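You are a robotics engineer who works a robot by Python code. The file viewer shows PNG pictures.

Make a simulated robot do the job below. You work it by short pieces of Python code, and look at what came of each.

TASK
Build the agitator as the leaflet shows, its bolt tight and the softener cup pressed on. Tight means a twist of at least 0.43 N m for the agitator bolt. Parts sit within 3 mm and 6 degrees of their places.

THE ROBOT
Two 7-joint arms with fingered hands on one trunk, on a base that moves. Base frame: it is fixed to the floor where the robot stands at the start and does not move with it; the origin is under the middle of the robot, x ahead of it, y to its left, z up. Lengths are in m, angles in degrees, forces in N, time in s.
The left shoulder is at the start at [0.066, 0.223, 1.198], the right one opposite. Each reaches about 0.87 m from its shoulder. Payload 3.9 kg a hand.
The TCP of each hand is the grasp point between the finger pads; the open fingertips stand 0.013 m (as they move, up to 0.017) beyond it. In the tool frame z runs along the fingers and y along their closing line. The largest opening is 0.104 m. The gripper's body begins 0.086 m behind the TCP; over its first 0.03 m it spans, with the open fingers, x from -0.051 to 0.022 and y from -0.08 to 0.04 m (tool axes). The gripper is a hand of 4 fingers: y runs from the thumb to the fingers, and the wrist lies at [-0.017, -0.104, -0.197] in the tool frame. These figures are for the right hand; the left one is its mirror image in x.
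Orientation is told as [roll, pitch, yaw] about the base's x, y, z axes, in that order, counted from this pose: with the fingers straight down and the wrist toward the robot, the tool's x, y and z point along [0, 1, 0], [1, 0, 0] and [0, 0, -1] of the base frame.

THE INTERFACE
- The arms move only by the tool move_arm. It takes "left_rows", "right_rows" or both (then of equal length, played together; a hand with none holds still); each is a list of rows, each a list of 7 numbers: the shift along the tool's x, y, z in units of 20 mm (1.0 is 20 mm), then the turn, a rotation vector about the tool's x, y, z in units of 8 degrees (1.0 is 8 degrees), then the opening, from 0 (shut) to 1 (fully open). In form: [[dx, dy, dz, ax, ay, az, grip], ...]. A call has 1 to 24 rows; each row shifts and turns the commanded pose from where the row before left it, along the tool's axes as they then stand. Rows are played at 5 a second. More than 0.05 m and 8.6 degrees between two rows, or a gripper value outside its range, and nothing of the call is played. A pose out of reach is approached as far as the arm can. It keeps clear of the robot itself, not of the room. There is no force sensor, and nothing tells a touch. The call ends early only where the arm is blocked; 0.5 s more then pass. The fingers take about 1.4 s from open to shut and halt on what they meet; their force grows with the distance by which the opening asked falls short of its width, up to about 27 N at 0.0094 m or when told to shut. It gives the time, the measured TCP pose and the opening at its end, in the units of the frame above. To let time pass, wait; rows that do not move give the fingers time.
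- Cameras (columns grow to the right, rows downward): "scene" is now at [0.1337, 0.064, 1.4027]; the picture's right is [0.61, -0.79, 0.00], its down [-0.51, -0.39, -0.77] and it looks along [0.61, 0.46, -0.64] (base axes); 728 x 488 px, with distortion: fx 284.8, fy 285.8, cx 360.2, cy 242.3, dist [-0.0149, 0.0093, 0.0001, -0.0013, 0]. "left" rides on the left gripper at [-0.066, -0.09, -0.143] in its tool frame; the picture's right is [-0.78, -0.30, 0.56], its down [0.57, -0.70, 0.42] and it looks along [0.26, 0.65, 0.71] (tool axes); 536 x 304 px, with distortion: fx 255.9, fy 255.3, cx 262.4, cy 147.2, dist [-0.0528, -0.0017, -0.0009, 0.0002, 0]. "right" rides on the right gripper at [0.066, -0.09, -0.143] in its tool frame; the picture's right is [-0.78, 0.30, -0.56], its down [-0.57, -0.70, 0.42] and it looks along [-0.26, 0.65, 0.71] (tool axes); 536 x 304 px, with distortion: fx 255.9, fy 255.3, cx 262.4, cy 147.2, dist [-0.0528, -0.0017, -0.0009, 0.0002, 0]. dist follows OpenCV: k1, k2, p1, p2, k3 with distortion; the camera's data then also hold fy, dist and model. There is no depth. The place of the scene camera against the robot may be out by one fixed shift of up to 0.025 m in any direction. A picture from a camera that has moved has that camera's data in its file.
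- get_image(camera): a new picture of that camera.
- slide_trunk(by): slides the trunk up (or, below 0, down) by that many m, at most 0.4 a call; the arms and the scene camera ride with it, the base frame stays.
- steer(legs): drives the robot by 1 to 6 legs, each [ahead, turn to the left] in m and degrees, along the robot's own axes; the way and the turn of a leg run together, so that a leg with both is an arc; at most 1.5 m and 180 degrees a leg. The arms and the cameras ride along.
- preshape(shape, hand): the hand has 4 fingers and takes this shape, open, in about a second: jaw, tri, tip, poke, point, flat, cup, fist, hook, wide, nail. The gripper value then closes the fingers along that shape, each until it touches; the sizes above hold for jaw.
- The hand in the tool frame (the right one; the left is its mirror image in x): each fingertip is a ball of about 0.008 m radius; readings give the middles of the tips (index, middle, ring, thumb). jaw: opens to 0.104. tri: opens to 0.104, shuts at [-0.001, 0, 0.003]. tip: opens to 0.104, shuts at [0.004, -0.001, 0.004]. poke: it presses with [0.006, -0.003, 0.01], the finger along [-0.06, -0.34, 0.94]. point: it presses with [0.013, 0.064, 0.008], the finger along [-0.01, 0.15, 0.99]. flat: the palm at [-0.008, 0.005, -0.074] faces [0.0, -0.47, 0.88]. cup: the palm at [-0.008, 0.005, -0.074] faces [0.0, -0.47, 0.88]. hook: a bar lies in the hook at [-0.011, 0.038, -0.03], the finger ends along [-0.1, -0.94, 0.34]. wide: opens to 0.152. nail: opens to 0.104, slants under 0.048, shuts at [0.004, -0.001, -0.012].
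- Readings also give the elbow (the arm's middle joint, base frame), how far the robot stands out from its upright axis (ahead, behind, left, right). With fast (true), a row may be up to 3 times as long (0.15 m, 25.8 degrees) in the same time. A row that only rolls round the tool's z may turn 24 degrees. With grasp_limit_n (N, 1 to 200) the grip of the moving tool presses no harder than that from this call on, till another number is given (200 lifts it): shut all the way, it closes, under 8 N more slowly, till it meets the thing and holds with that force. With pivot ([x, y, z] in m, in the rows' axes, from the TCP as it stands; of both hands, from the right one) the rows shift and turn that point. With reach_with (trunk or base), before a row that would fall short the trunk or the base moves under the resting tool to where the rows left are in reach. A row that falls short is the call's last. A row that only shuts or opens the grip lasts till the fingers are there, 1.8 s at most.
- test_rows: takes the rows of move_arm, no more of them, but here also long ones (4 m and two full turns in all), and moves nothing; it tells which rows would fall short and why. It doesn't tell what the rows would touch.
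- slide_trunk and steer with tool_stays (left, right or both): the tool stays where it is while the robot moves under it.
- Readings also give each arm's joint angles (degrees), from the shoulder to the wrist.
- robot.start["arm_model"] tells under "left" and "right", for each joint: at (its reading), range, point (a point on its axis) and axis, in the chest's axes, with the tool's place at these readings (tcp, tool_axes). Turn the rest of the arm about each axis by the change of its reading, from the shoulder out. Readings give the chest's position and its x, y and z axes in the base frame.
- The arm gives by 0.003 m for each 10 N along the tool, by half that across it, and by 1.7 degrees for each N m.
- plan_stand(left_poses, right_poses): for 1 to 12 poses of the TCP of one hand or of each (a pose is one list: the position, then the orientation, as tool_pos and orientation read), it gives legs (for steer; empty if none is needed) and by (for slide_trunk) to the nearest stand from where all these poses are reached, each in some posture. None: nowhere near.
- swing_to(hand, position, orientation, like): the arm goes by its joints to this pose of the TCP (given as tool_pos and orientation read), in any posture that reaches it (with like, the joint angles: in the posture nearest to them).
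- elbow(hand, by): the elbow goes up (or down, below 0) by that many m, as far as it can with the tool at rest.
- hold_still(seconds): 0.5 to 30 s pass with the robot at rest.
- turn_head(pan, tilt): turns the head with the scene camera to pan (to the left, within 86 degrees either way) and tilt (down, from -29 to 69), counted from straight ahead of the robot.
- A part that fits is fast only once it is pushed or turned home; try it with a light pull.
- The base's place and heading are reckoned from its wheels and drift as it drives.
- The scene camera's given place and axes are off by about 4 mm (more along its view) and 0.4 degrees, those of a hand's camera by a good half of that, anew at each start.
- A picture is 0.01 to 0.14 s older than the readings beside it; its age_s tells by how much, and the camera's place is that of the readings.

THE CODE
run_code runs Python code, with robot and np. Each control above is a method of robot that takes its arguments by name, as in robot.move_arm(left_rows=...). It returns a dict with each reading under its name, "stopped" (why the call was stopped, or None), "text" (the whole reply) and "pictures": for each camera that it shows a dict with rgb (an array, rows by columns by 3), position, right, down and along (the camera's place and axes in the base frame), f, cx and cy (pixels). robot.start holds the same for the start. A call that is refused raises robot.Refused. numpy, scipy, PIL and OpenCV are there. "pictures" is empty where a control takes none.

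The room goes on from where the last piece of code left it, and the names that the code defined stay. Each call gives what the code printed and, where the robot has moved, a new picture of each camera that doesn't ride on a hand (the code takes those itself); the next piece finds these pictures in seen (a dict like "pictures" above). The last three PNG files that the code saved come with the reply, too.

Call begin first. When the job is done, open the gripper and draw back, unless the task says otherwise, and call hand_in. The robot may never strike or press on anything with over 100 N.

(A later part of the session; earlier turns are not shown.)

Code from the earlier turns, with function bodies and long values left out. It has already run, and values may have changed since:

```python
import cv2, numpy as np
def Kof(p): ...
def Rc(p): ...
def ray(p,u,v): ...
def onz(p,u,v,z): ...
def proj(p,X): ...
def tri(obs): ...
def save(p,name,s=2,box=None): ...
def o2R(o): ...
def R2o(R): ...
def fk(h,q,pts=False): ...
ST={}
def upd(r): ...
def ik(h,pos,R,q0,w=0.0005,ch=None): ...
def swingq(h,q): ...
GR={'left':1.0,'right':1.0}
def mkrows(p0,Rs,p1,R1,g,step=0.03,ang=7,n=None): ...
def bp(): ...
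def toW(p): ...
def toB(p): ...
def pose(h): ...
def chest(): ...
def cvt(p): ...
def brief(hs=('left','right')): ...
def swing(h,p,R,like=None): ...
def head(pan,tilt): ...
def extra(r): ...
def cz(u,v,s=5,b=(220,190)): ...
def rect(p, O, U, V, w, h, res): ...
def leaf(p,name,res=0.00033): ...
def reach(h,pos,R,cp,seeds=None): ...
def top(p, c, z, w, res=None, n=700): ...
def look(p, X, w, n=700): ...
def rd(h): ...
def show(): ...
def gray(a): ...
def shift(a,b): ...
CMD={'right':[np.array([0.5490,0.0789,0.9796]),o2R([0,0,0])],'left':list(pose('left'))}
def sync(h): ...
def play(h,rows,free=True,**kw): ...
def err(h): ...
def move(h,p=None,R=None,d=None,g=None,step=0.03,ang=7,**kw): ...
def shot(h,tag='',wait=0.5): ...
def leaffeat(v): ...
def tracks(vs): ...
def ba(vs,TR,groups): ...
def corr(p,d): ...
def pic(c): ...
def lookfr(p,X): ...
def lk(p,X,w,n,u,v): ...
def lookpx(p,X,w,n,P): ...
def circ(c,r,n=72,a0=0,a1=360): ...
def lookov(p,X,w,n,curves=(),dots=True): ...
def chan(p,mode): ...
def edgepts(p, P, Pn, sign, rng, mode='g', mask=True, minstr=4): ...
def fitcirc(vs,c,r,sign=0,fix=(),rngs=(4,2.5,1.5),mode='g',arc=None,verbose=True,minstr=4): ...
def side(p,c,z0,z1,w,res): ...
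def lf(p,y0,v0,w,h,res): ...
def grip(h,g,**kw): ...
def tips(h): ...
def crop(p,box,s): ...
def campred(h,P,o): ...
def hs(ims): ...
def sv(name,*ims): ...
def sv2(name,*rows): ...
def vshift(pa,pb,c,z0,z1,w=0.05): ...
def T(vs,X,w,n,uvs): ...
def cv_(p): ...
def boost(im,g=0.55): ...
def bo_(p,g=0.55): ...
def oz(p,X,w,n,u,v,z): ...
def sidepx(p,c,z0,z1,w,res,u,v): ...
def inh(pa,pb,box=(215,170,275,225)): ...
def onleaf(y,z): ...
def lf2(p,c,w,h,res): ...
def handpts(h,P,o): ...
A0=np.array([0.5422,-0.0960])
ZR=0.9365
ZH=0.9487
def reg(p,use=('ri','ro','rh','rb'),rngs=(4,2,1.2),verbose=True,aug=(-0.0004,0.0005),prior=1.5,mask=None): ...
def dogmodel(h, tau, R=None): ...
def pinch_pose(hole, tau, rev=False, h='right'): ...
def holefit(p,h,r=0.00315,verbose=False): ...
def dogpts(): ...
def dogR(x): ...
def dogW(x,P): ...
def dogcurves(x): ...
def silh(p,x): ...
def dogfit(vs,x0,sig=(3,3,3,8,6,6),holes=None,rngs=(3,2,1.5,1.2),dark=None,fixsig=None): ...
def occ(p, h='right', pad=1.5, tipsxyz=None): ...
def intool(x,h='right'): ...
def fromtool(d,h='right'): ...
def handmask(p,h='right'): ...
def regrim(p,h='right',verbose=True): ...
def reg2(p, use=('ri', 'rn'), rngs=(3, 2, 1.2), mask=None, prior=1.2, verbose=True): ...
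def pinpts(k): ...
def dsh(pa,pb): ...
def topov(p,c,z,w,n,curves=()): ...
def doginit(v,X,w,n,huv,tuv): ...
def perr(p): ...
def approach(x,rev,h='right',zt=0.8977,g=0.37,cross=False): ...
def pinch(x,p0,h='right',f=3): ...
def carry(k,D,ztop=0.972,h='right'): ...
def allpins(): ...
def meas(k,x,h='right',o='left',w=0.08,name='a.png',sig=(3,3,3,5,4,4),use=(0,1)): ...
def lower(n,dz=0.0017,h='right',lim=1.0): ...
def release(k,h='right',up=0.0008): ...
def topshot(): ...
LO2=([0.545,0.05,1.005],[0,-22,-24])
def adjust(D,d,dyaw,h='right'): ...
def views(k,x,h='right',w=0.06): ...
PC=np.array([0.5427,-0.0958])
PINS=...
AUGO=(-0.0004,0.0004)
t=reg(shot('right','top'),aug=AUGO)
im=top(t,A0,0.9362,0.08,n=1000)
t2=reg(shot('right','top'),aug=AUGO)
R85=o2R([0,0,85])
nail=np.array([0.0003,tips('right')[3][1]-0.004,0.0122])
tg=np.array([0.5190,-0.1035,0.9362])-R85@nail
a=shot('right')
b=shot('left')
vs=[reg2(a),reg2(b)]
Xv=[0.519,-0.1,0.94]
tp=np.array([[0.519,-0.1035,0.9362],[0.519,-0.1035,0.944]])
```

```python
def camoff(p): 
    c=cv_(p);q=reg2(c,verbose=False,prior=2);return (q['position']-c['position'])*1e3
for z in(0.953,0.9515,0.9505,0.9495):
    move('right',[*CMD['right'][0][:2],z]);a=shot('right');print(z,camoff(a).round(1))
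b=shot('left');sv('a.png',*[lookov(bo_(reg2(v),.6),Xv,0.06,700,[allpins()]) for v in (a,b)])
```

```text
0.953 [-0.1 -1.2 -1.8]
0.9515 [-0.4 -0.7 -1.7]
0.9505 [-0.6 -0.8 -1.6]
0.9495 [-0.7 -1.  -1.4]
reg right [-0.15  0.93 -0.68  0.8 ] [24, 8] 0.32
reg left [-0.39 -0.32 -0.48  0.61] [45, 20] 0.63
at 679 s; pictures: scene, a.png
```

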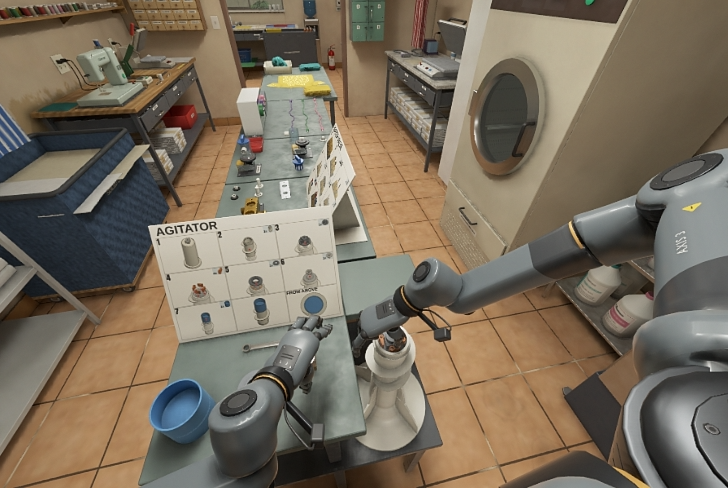

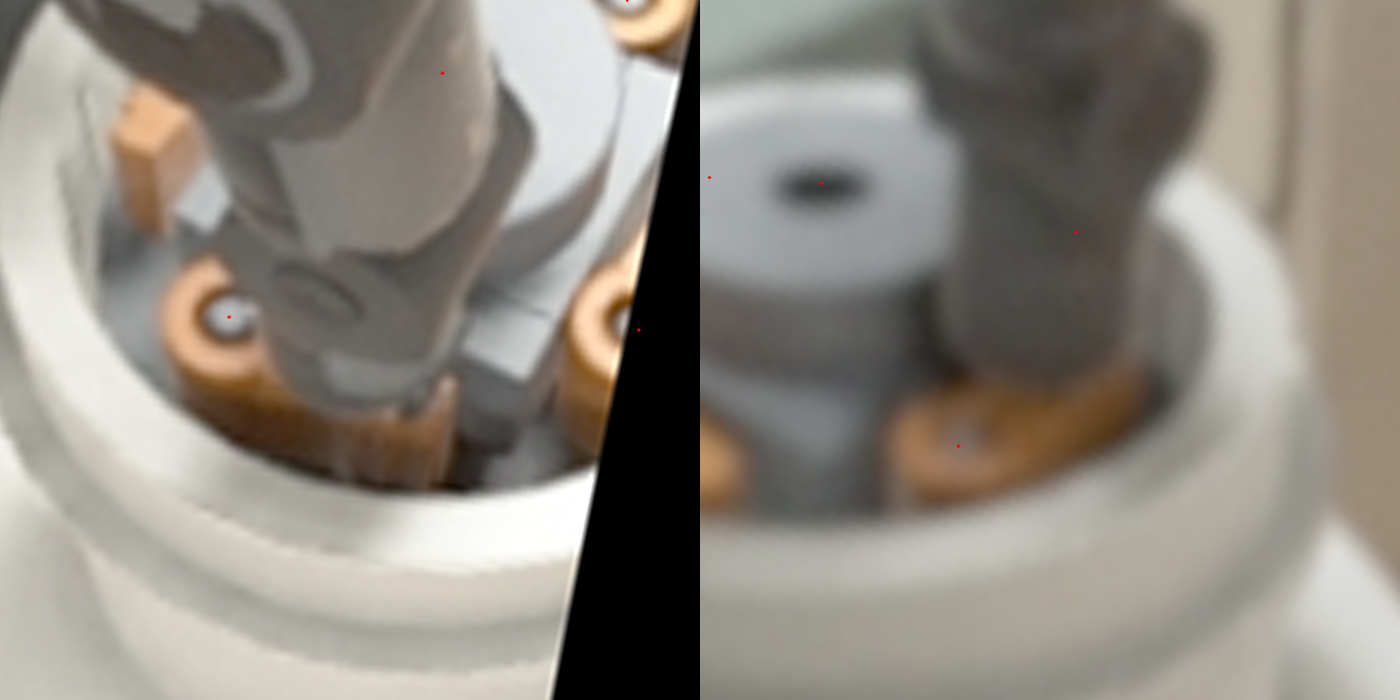

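```python
z=0.9495
for k in range(4):
    z-=0.0008;move('right',[*CMD['right'][0][:2],z]);a=shot('right');o=camoff(a);print(round(z,4),o.round(1))
    if o[2]>-0.6: break
b0=shot('left')
move('right',d=[-0.0015,0,0]);a=shot('right');print(camoff(a).round(1));b1=shot('left')
move('right',d=[0,0,0.02],step=0.005);a=shot('right');t=reg2(a)
sv('a.png',*[lookov(bo_(reg2(v),.6),Xv,0.06,500,[allpins()]) for v in (b0,b1)]);sv('b.png',top(bo_(t,.7),A0,0.9362,0.08,n=1000))
```

```text
0.9487 [-0.8 -0.2 -0.6]
[-0.  -1.  -0.6]
reg right [-0.67  0.92 -2.51  0.7 ] [32, 12] 0.31
reg left [-0.61 -0.08 -0.23  0.58] [46, 21] 0.67
reg left [-0.51 -0.16 -0.3   0.59] [46, 21] 0.68
at 684 s; pictures: scene, a.png, b.png
```

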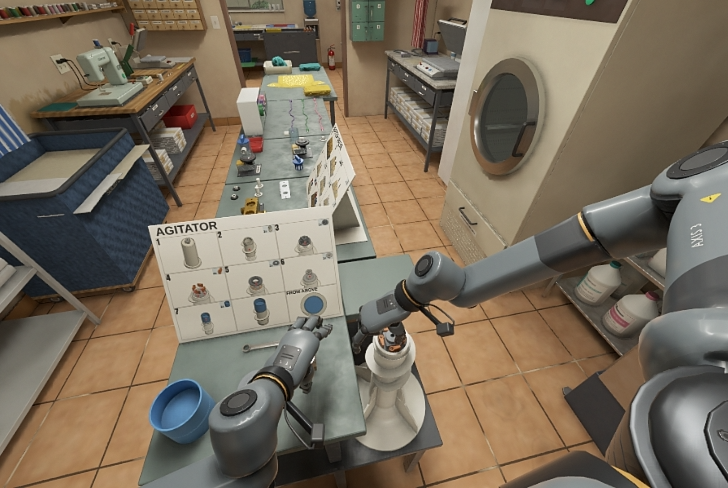

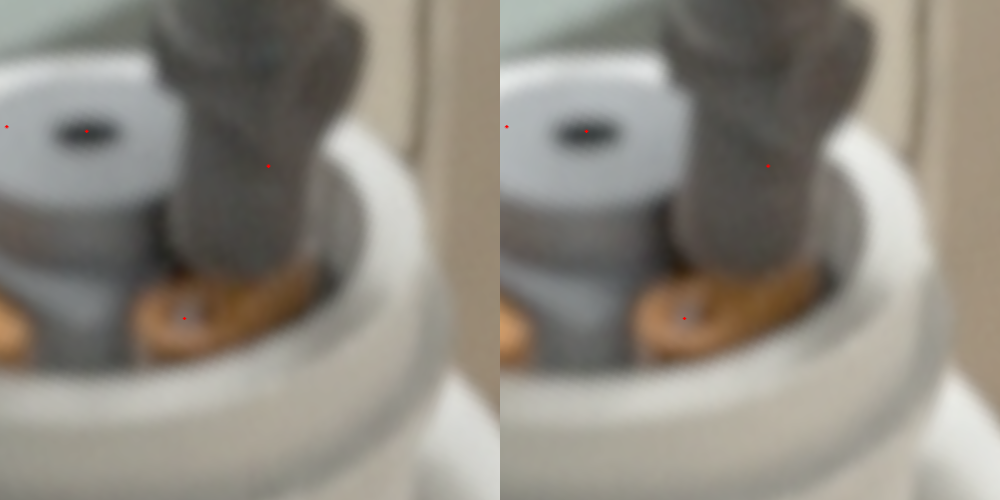

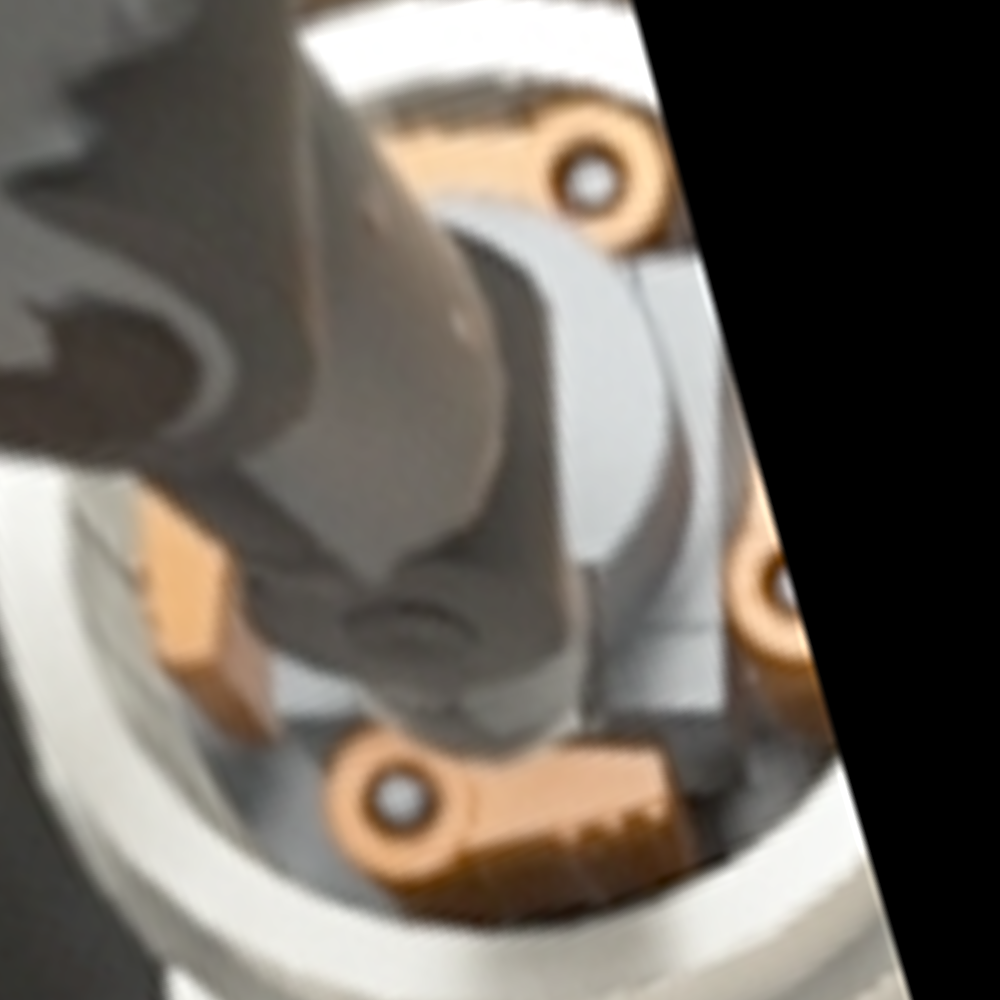

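```python
xy=CMD['right'][0][:2]+[0.0005,-0.001]
move('right',[*xy,0.953],step=0.005);a=shot('right');print(camoff(a).round(1))
move('right',[*xy,0.9495]);a=shot('right');print(camoff(a).round(1))
move('right',[*xy,0.9483]);a0=shot('right');print(camoff(a0).round(1));b0=shot('left')
move('right',d=[-0.0022,0,0]);a1=shot('right');print(camoff(a1).round(1));b1=shot('left')
move('right',d=[0,0,0.02],step=0.005);a=shot('right');t=reg2(a)
sv2('a.png',[lookov(bo_(reg2(v),.6),Xv,0.06,500,[allpins()]) for v in (b0,b1)],[lookov(bo_(reg2(v),.6),Xv,0.06,500,[allpins()]) for v in (a0,a1)]);sv('b.png',top(bo_(t,.7),A0,0.9362,0.08,n=1000))
```

```text
[-0.3 -0.9 -1.9]
[-0.4 -1.  -1.2]
[-0.8 -0.8 -0.6]
[-0.1 -0.8 -0.8]
reg right [-1.07  0.41 -1.94  0.73] [33, 12] 0.24
reg left [-0.9   0.18 -0.19  0.53] [42, 19] 0.84
reg left [-0.66 -0.01 -0.37  0.5 ] [44, 17] 0.92
reg right [-0.5   0.37 -0.76  0.69] [25, 9] 0.34
reg right [-0.72  0.65 -1.13  0.71] [25, 8] 0.34
at 692 s; pictures: scene, a.png, b.png
```

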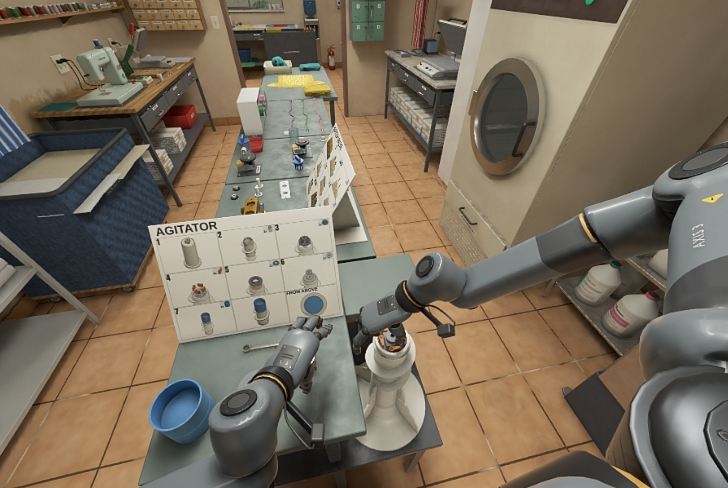

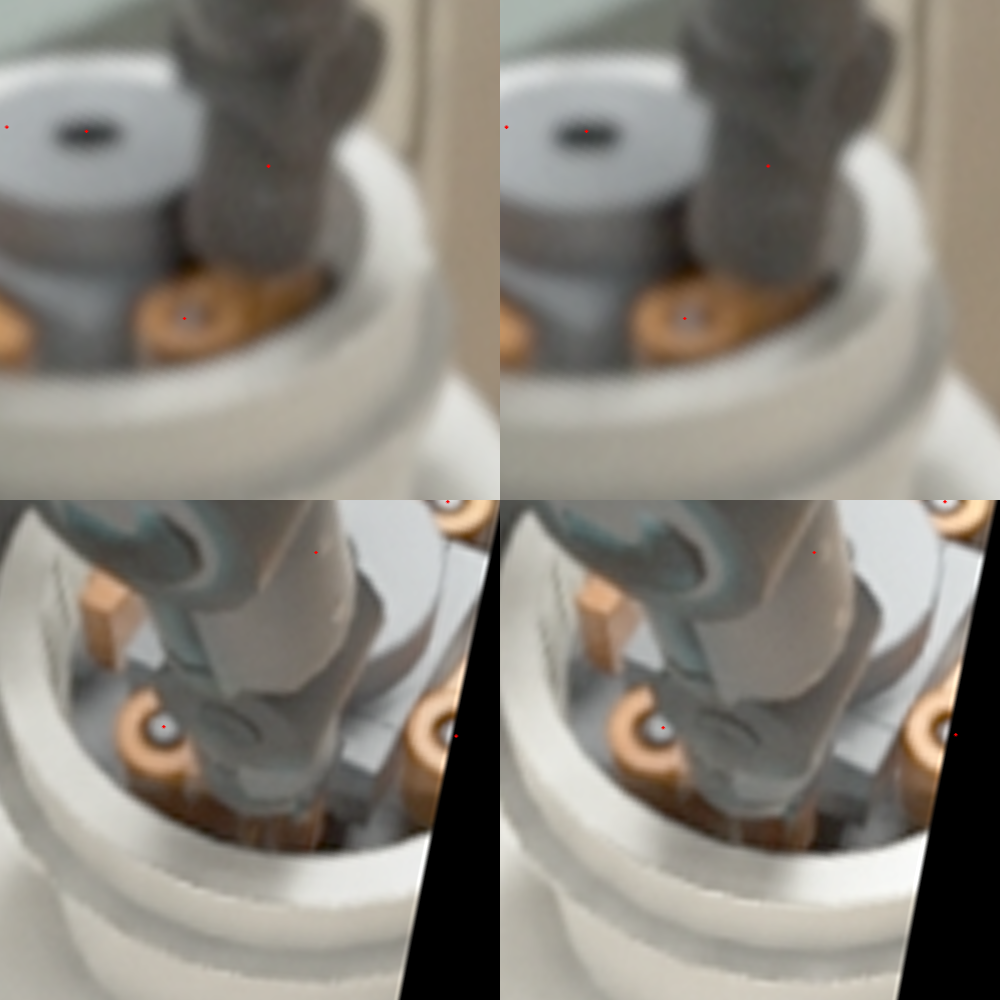

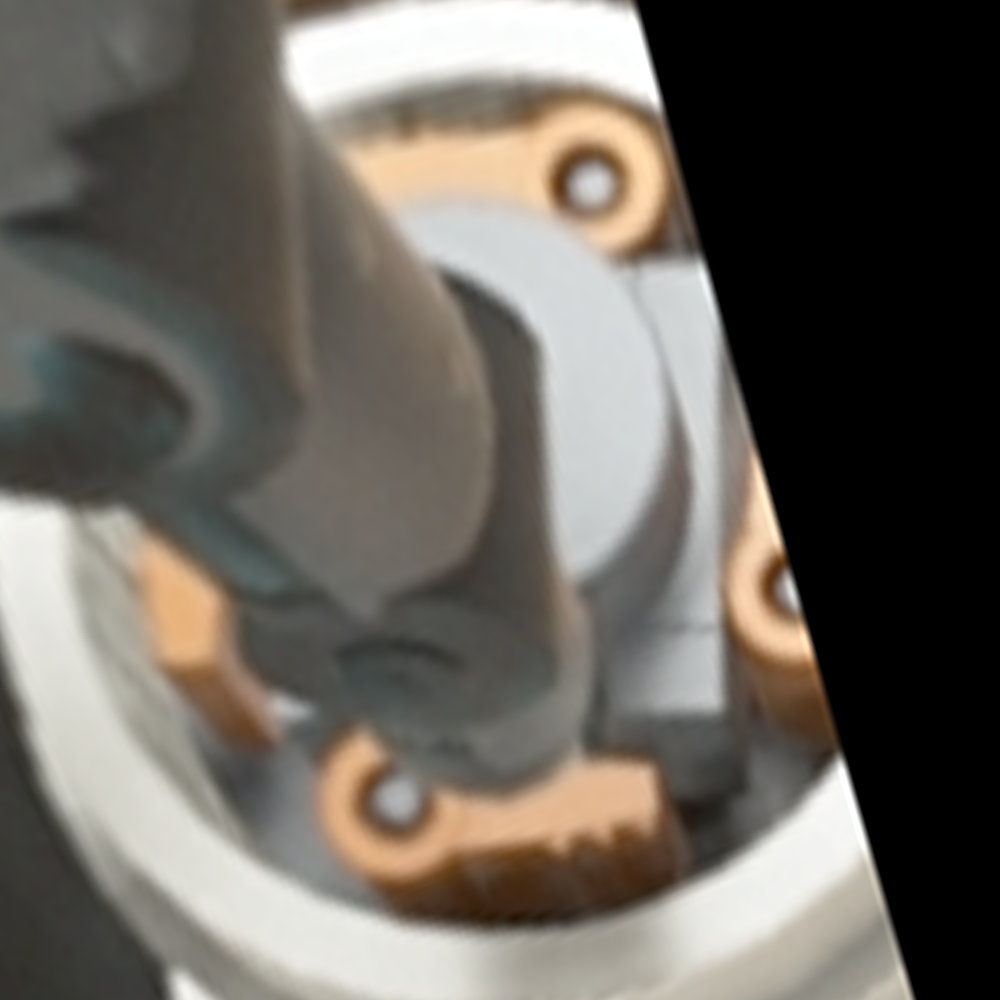

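```python
move('left',[0.56,0.25,1.08]);move('left',[0.56,0.52,1.10],[0,-15,0])
move('right',[*CMD['right'][0][:2],0.985]);move('right',[0.58,-0.17,0.985],[0,0,30],g=0.35);move('right',[0.605,-0.17,0.965],[0,0,0]);t=reg(shot('right','top'),aug=AUGO)
sv('a.png',top(t,A0,0.9362,0.08,n=1000))
```

```text
reg [ 0.29  0.62  0.02  0.1  -0.08] along 0.07 res [('ri', 72, 0.08), ('ro', 16, -1.08), ('rh', 36, -0.09), ('rb', 24, -0.42)]
at 701 s; pictures: scene, a.png
```

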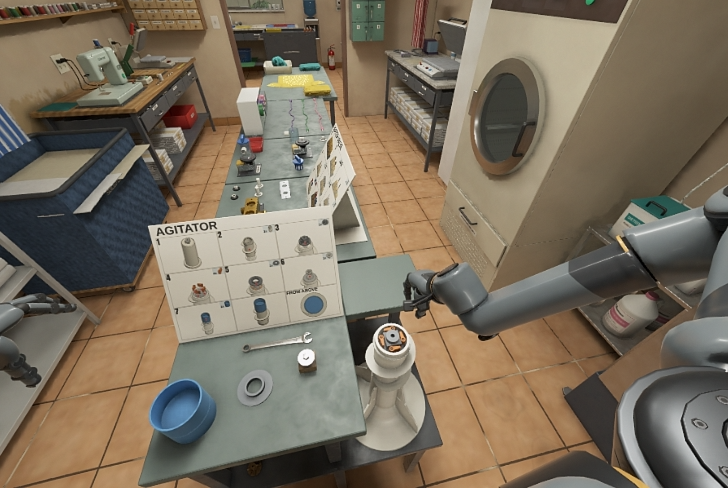

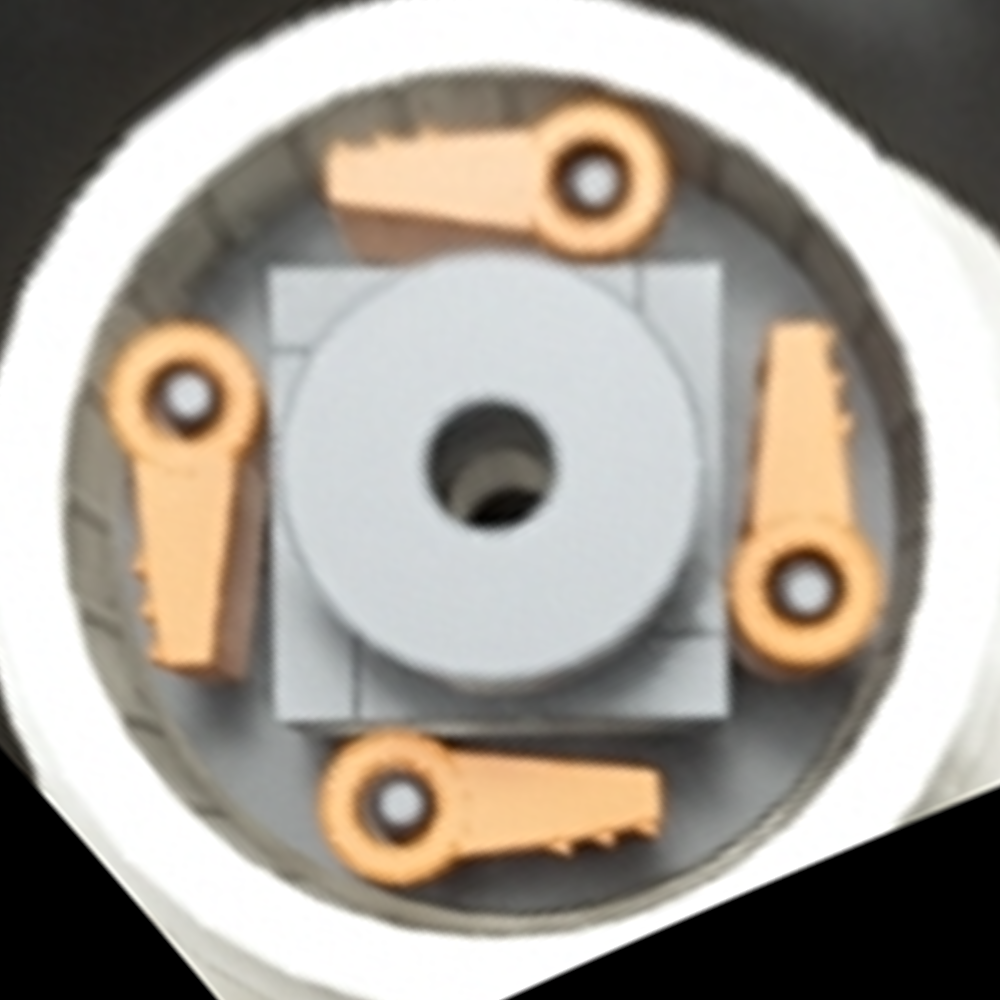

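```python
move('right',[0.58,-0.12,1.0]);upd(robot.preshape(shape='tri',hand='right'));GR['right']=1
PL=np.array([0.5125,0.2284])
move('right',[*PL,0.99],[0,0,15],g=0.48);move('right',[*PL,0.92],step=0.015);E=[]
for z in(0.91,0.904):
    move('right',[*PL,z],step=0.005);p=shot('right','pl');E.append(perr(p))
e=np.mean(E,0);print(np.array(E)*1e3,ST['right_finger_gap'],tips('right')[[0,1,3]]*1e3)
c=cv_(p);f1=fitcirc([c],[*(PL-e[:2]),0.892-e[2]],0.0168,+1,fix='zr',arc=(-60,120));f2=fitcirc([c],[*f1[:2],0.884-e[2]],0.039,0,fix='zr',arc=(60,190))
sv('a.png',lookov(bo_(c,.7),[*PL,0.89],0.11,800,[circ(f1[:3],f1[3],24),circ(f1[:3],0.0215,24),circ([*f1[:2],0.884-e[2]],0.039,36)]))
```

```text
[[-0.6616  1.114   0.635 ]
 [-0.8506  0.1118  0.8468]] 0.0499 [[  9.8  32.7   3.6]
 [-12.2  33.    4.7]
 [  0.3 -34.4   3.6]]
circ [0.5133 0.2276 0.8913 0.0168] med res px 0.1 n 71
circ [0.5126 0.2281 0.8833 0.039 ] med res px 0.15 n 64
at 710 s; pictures: scene, a.png
```

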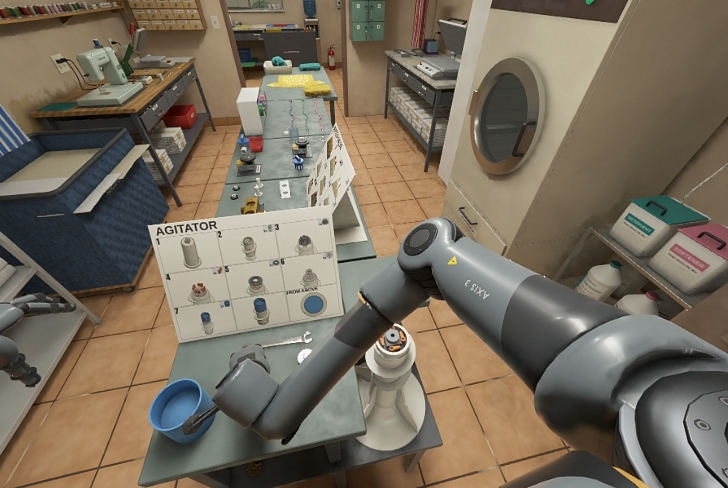

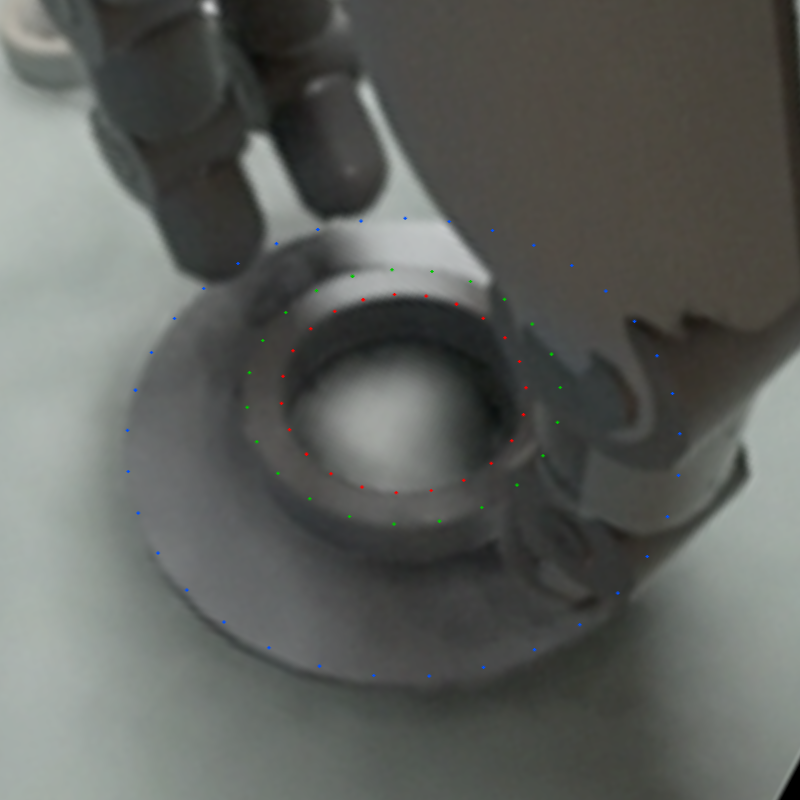

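```python
Rt=CMD['right'][1];xy=(np.array([0.513,0.2278,0])-Rt@[-0.0008,0.0002,0])[:2];cc=f1[:3].copy();ref=None
for z in(0.899,0.8975,0.8965,0.8955,0.8947,0.894):
    move('right',[*xy,z],step=0.004);p=shot('right','pl');f=fitcirc([cv_(p)],cc,0.0168,+1,fix='zr',arc=(-60,120),verbose=False)
    al=(Rt.T@(f[:3]-cc))*1e3;s=al[0]*0.57-al[1]*0.82;print(z,al.round(1),round(s/0.78,1),(perr(p)*1e3).round(1))
    if ref is None:ref=s
    if (s-ref)/0.78>0.7:break
p0=p
grip('right',0.0,grasp_limit_n=5);upd(robot.hold_still(seconds=1));p1=shot('right','pl');print(ST['right_finger_gap'],(tips('right')[[0,1,3]]*1e3).round(1).tolist())
move('right',d=[0,0,0.012],step=0.004);p2=shot('right','pl');print(ST['right_finger_gap'],(tips('right')[[0,1,3]]*1e3).round(1).tolist())
sv('a.png',*[crop(bo_(v,.6),(180,125,330,275),3.5) for v in(p0,p1,p2)])
```

```text
0.899 [-0.4  0.4  0. ] -0.7 [-1.6  1.  -0.6]
0.8975 [-0.5 -0.   0. ] -0.3 [-0.5  0.9  0.2]
0.8965 [ 0.2  0.5 -0. ] -0.4 [-1.6  0.7  0.7]
0.8955 [ 0.4 -0.2 -0. ] 0.5 [-1.4  0.9  1.4]
0.0355 [[9.8, 26.4, 4.4], [-11.0, 23.9, 3.7], [-0.6, -29.1, 2.7]]
0.0354 [[9.8, 26.4, 4.4], [-11.0, 23.9, 3.7], [-0.6, -29.1, 2.7]]
at 718 s; pictures: scene, a.png
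```

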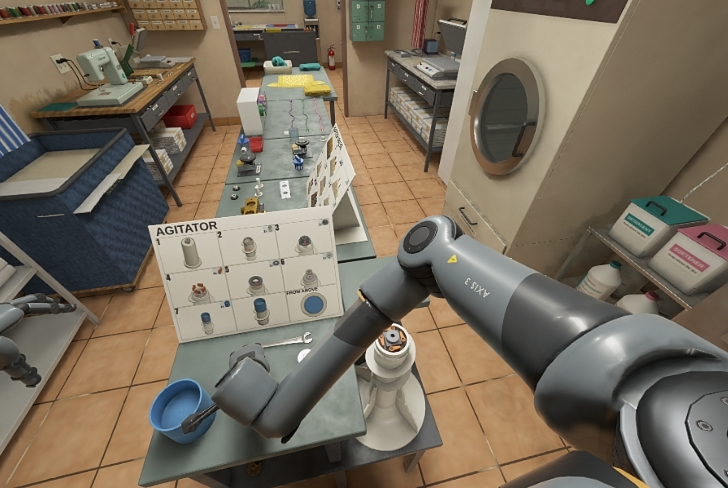

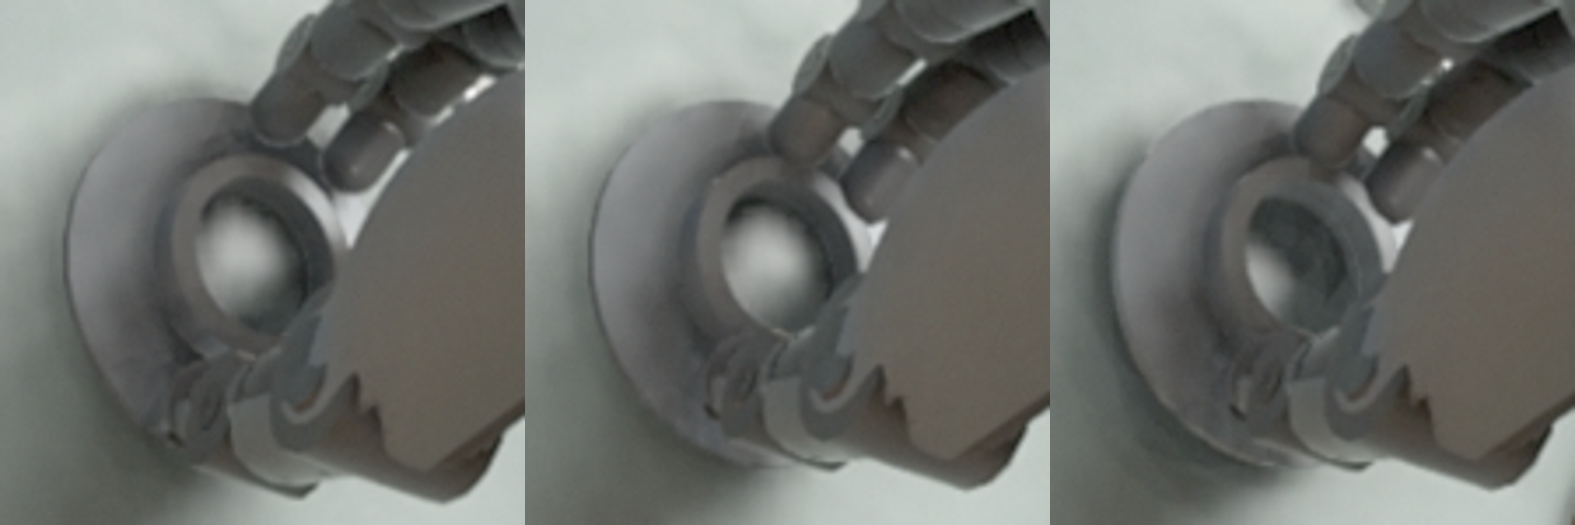

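```python
move('right',[*CMD['right'][0][:2],0.985],step=0.012);move('right',[*PC,0.985],[0,0,25],step=0.015);move('right',[*PC,0.972],step=0.005)
move('left',[0.58,0.25,1.08],[0,-30,-70]);move('left',[0.61,0.075,1.01],[0,-30,-62])
a=shot('right','pl');b=shot('left','pl',0);print(perr(a)*1e3,ST['right_finger_gap'])
Xv=[*PC,0.952]
def platecv(c): return [circ(c,0.0168,24),circ(c,0.0215,24),circ(np.array(c)-[0,0,0.008],0.039,36),circ([*PC,ZH],0.0046,8),circ([*(A0+AUGO),ZR-0.0155],0.0447,48)]
c=CMD['right'][0]+[0,0,-0.0045]
sv('a.png',lookov(bo_(a,.6),Xv,0.11,750,platecv(c)),lookov(bo_(b,.6),Xv,0.11,750,platecv(c)))
```

```text
[ 0.2604  0.4472 -0.6839] 0.0347
at 731 s; pictures: scene, a.png
```

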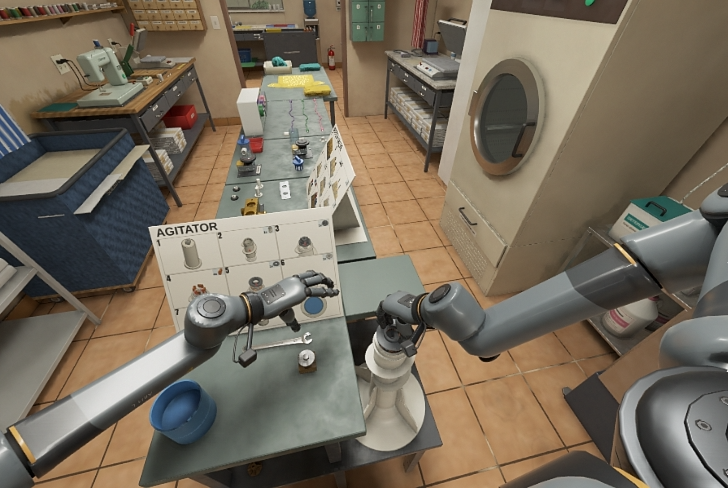

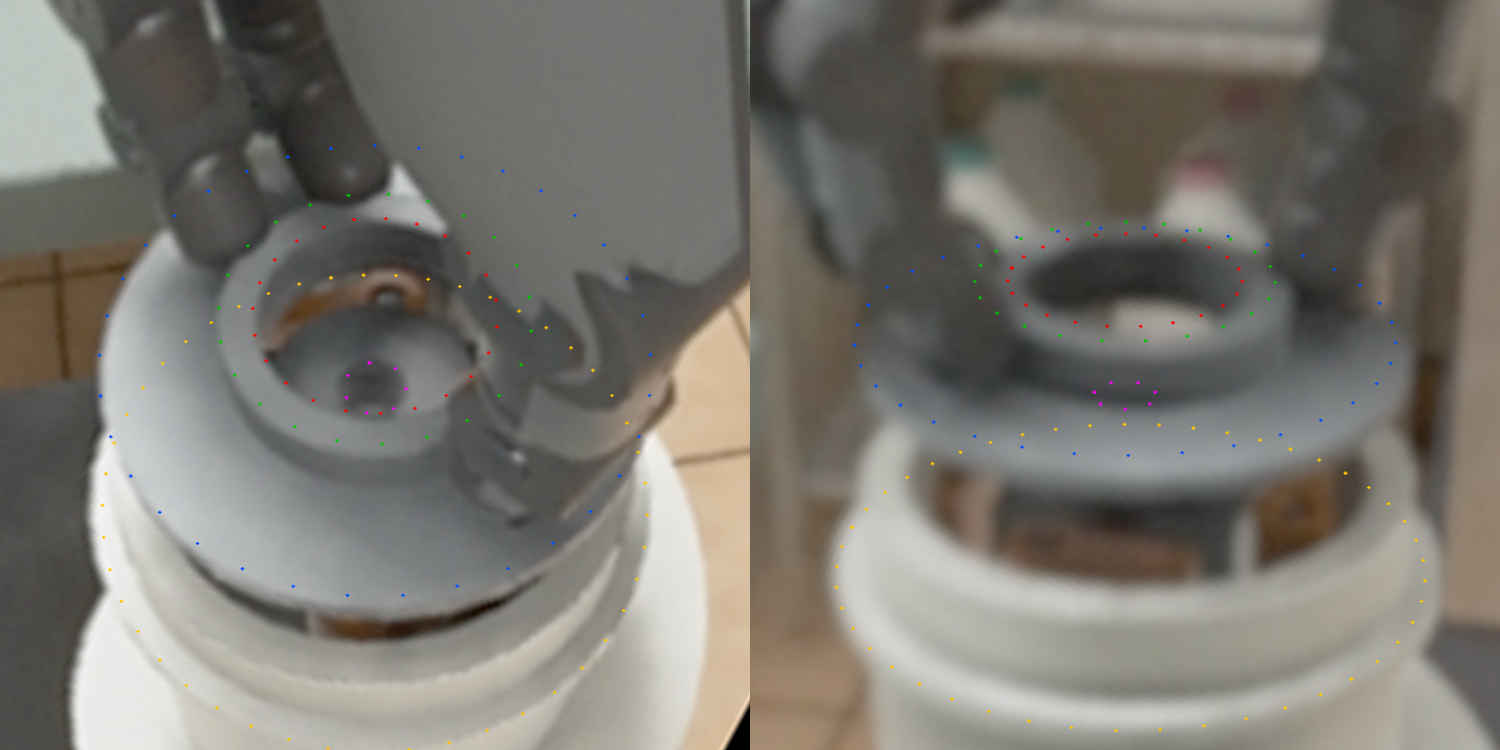

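```python
move('right',d=[0.0002,0.0009,0]);pref=shot('right','pl')
for k in range(8):
    move('right',d=[0,0,-0.0025]);p=shot('right','pl');s=inh(pref,p,(215,172,240,222));e=perr(p)*1e3
    print(CMD['right'][0][2].round(4),e.round(1),s.round(2))
    if np.linalg.norm(s)>1.2 or e[2]>1.3:break
b=shot('left','pl',0);c=np.r_[PC,0.949]
sv('a.png',lookov(bo_(p,.6),Xv,0.11,750,platecv(c)),lookov(bo_(b,.6),Xv,0.11,750,platecv(c)))
```

```text
0.9695 [ 0.3 -1.7 -0.4] [0.88 0.05]
0.967 [ 0.6  0.5 -0. ] [ 0.33 -0.36]
0.9645 [ 0.7 -1.2  0.5] [ 0.22 -0.16]
0.962 [ 0.8 -1.1 -0.7] [ 0.33 -0.03]
0.9595 [ 0.3 -0.2  0.7] [ 0.28 -0.09]
0.957 [-0.4  0.2 -0.3] [ 0.42 -0.19]
0.9545 [-0.  -1.   0.7] [0.25 0.14]
0.952 [ 0.4 -0.2  2.5] [0.64 0.12]
at 741 s; pictures: scene, a.png
```

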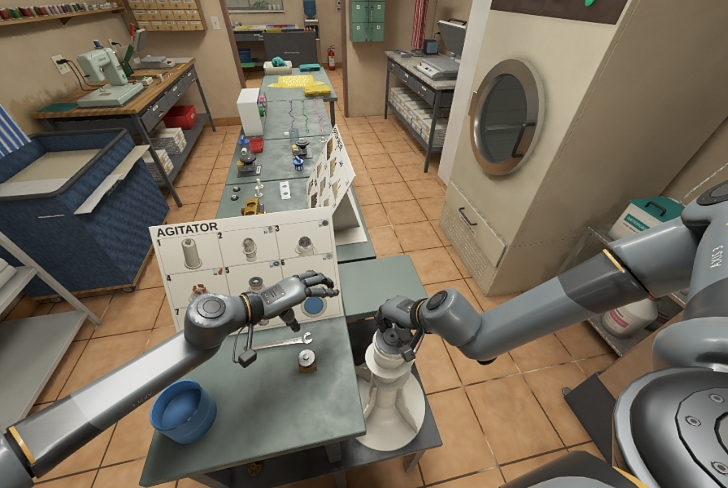

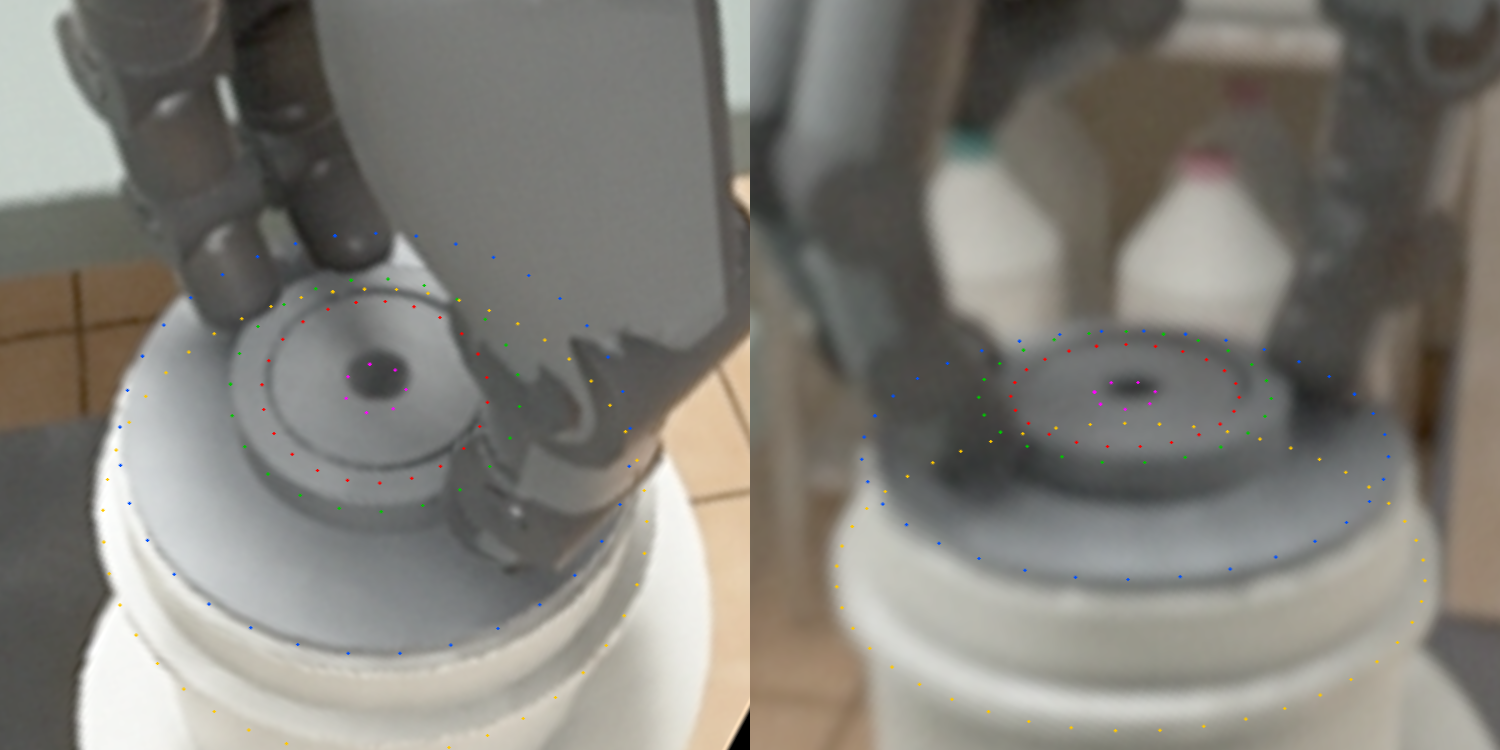

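```python
move('right',d=[0,0,0.0025]);grip('right',0.48);move('right',d=[0,0,0.03],step=0.008)
V=[]
for P,o in [([0.55,-0.17,0.985],[0,0,40]),([0.59,-0.165,0.985],[0,0,0]),([0.52,-0.15,0.985],[0,-10,0])]:
    move('right',P,o);V.append(shot('right','plin'))
b=shot('left');ch=fitcirc(V,[*PC,0.949],0.0046,+1,rngs=(2.5,1.5,1));PLV=V
move('left',[0.58,0.25,1.08],[0,-30,-70]);move('left',[0.64,0.26,0.975],[0,-38,-65]);bl=shot('left','bolt')
BO=np.array([0.5453,0.1092])
sv2('a.png',[lookov(v,[*PC,0.94],0.11,400) for v in V]+[lookov(bo_(b,.7),[*PC,0.94],0.11,400)],[side(bo_(bl,.7),BO,0.865,0.935,0.08,0.00013)])
```

```text
circ [ 0.5425 -0.0953  0.9484  0.0047] med res px 0.1 n 216
at 754 s; pictures: scene, a.png
```

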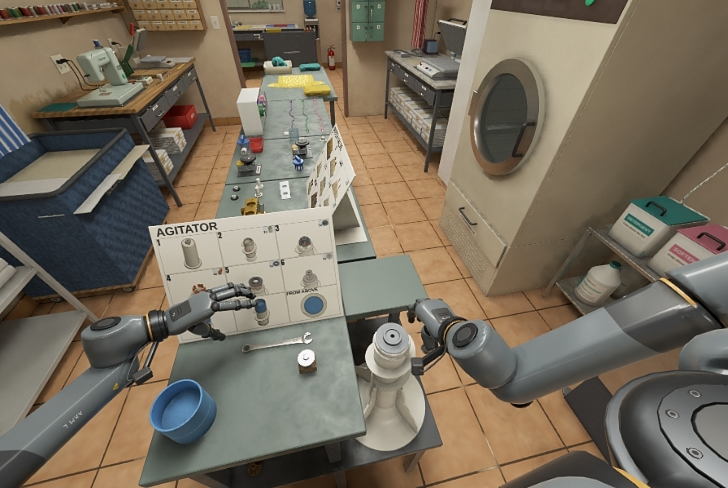

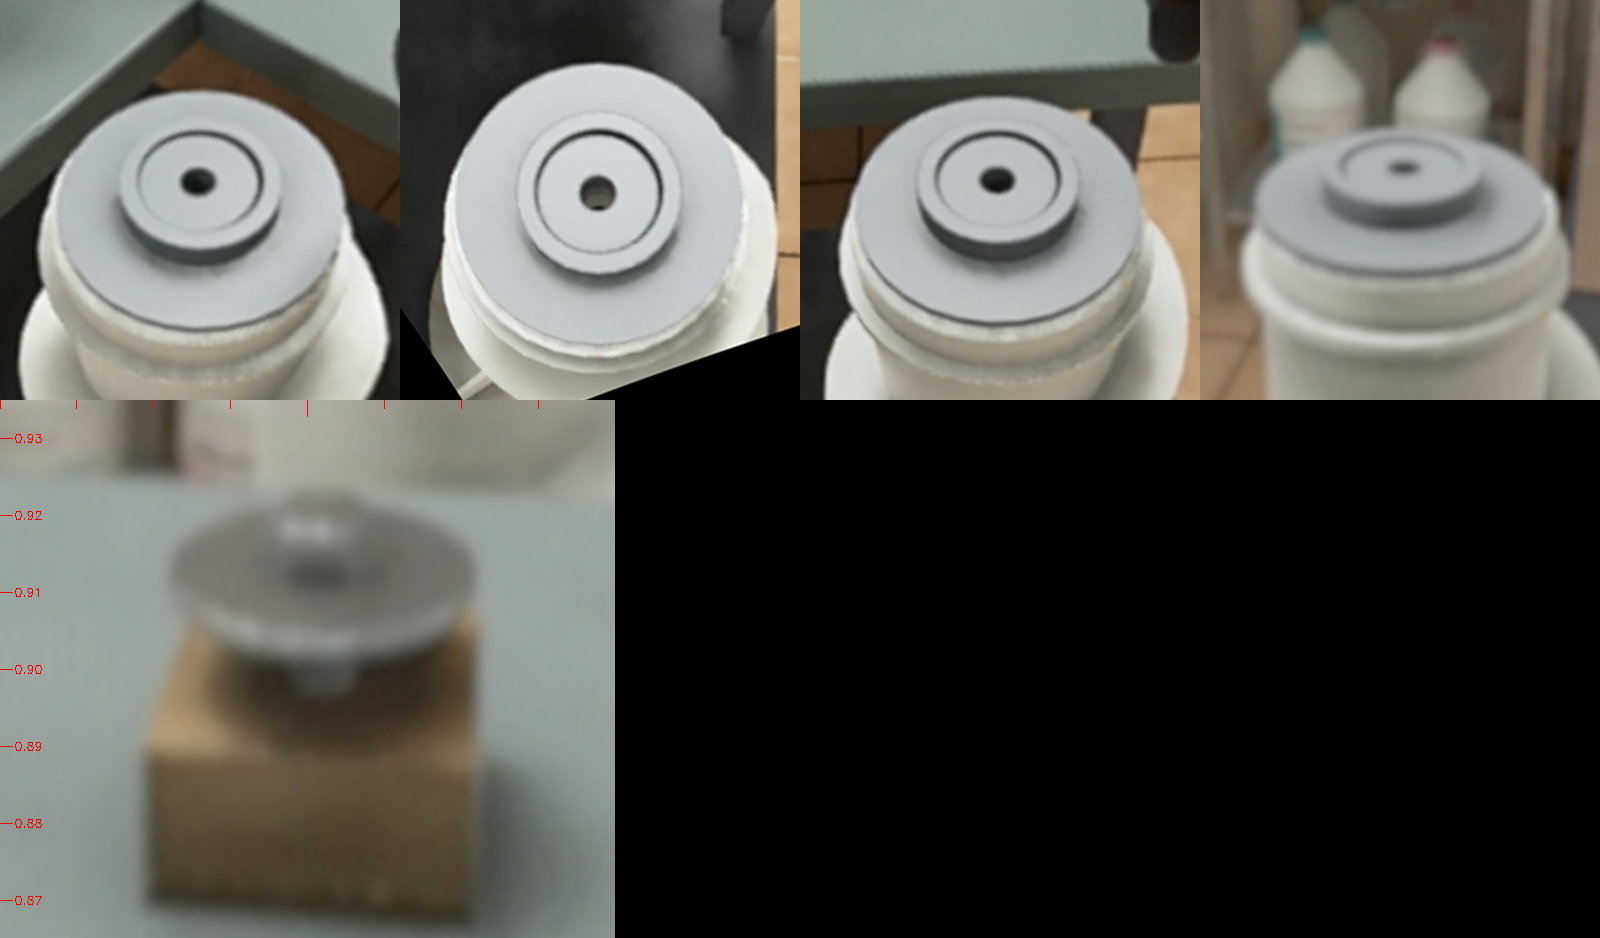

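```python
move('right',[0.54,-0.1,0.99],[0,0,25],g=0.48);move('right',[*BO,0.99]);move('right',[*BO,0.935],step=0.012);E=[]
for z in(0.929,0.924):
    move('right',[*BO,z],step=0.005);p=shot('right','bolt');E.append(perr(p))
e=np.mean(E,0);print(np.array(E)*1e3,ST['right_finger_gap'])
c=cv_(p);f1=fitcirc([c],[*(BO-e[:2]),0.914-e[2]],0.02,0,fix='zr',arc=(-40,170))
bl=shot('left','bolt',0)
sv('a.png',lookov(bo_(c,.7),[*BO,0.914],0.08,700,[circ(f1[:3],f1[3],36)]),side(bo_(bl,.7),BO,0.875,0.945,0.08,0.0001))
```

```text
[[-0.4829  0.7281  0.4213]
 [ 0.143  -0.3027  1.2005]] 0.0506
circ [0.5456 0.1082 0.9132 0.02  ] med res px 0.25 n 66
at 761 s; pictures: scene, a.png
```

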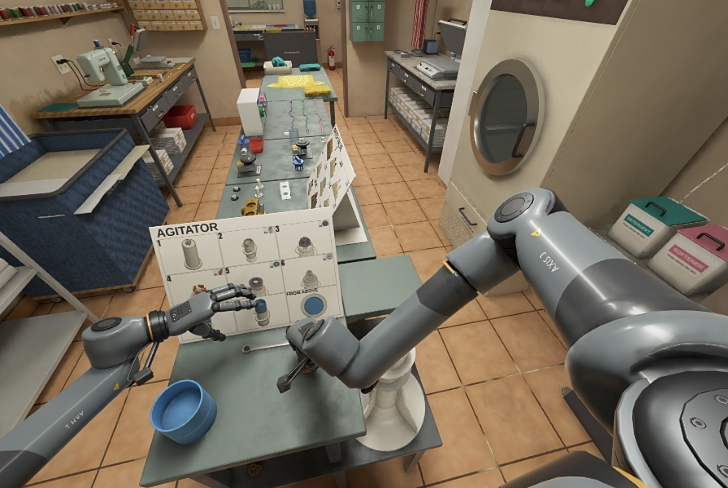

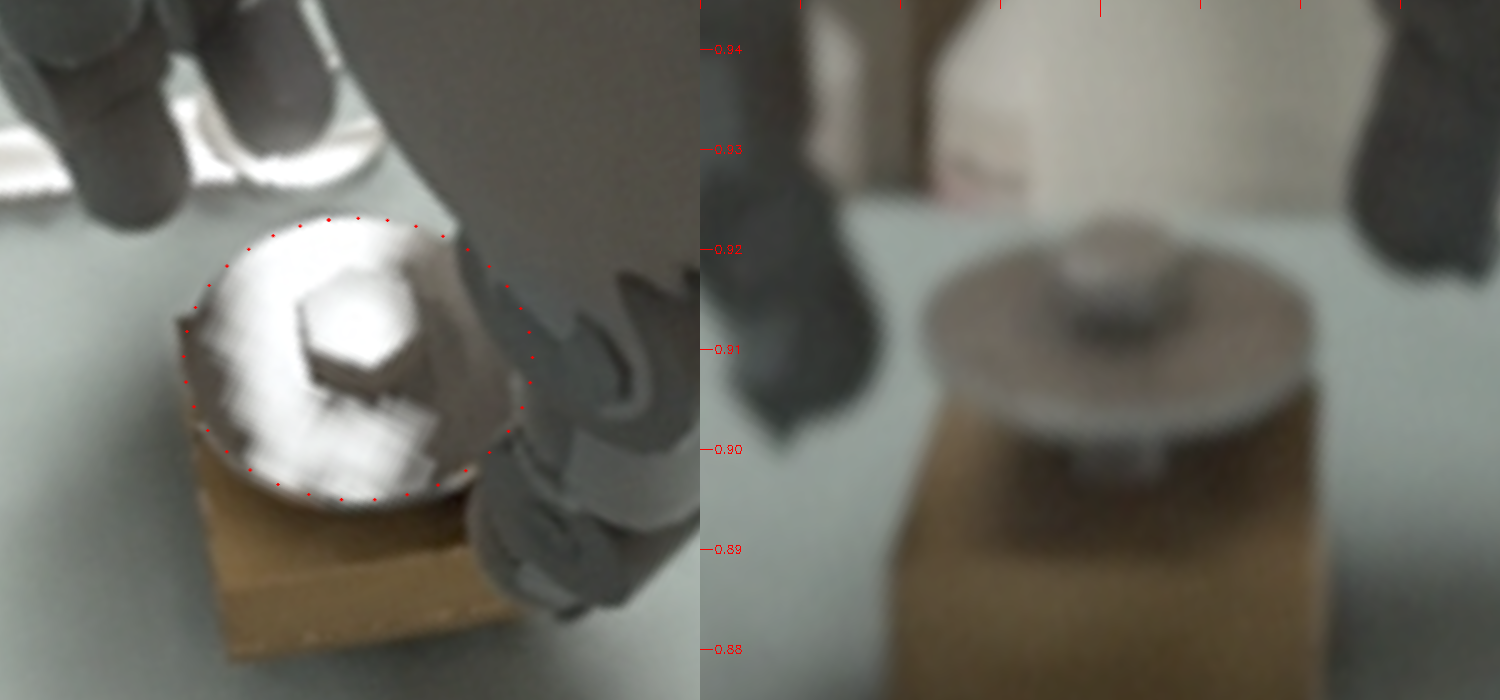

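```python
Rt=CMD['right'][1];xy=(np.array([0.5452,0.1084,0])-Rt@[-0.0008,0.0002,0])[:2]
move('right',[*xy,0.9155],step=0.004);p0=shot('right','bolt')
grip('right',0.0,grasp_limit_n=5);upd(robot.hold_still(seconds=1));p1=shot('right','bolt');print(ST['right_finger_gap'],(tips('right')[[0,1,3]]*1e3).round(1).tolist());b1=shot('left','bolt',0)
move('right',d=[0,0,0.01],step=0.003);p2=shot('right','bolt');print(ST['right_finger_gap'],(tips('right')[[0,1,3]]*1e3).round(1).tolist());b2=shot('left','bolt',0)
sv2('a.png',[crop(bo_(v,.7),(200,140,310,250),4) for v in(p0,p1,p2)],[side(bo_(v,.7),BO,0.875,0.945,0.08,0.00013) for v in(b1,b2)])
```

```text
0.033 [[9.1, 24.0, 4.2], [-10.4, 22.8, 3.8], [-0.7, -28.4, 2.9]]
0.0329 [[9.1, 24.0, 4.2], [-10.4, 22.8, 3.8], [-1.2, -27.0, 2.8]]
at 767 s; pictures: scene, a.png
```

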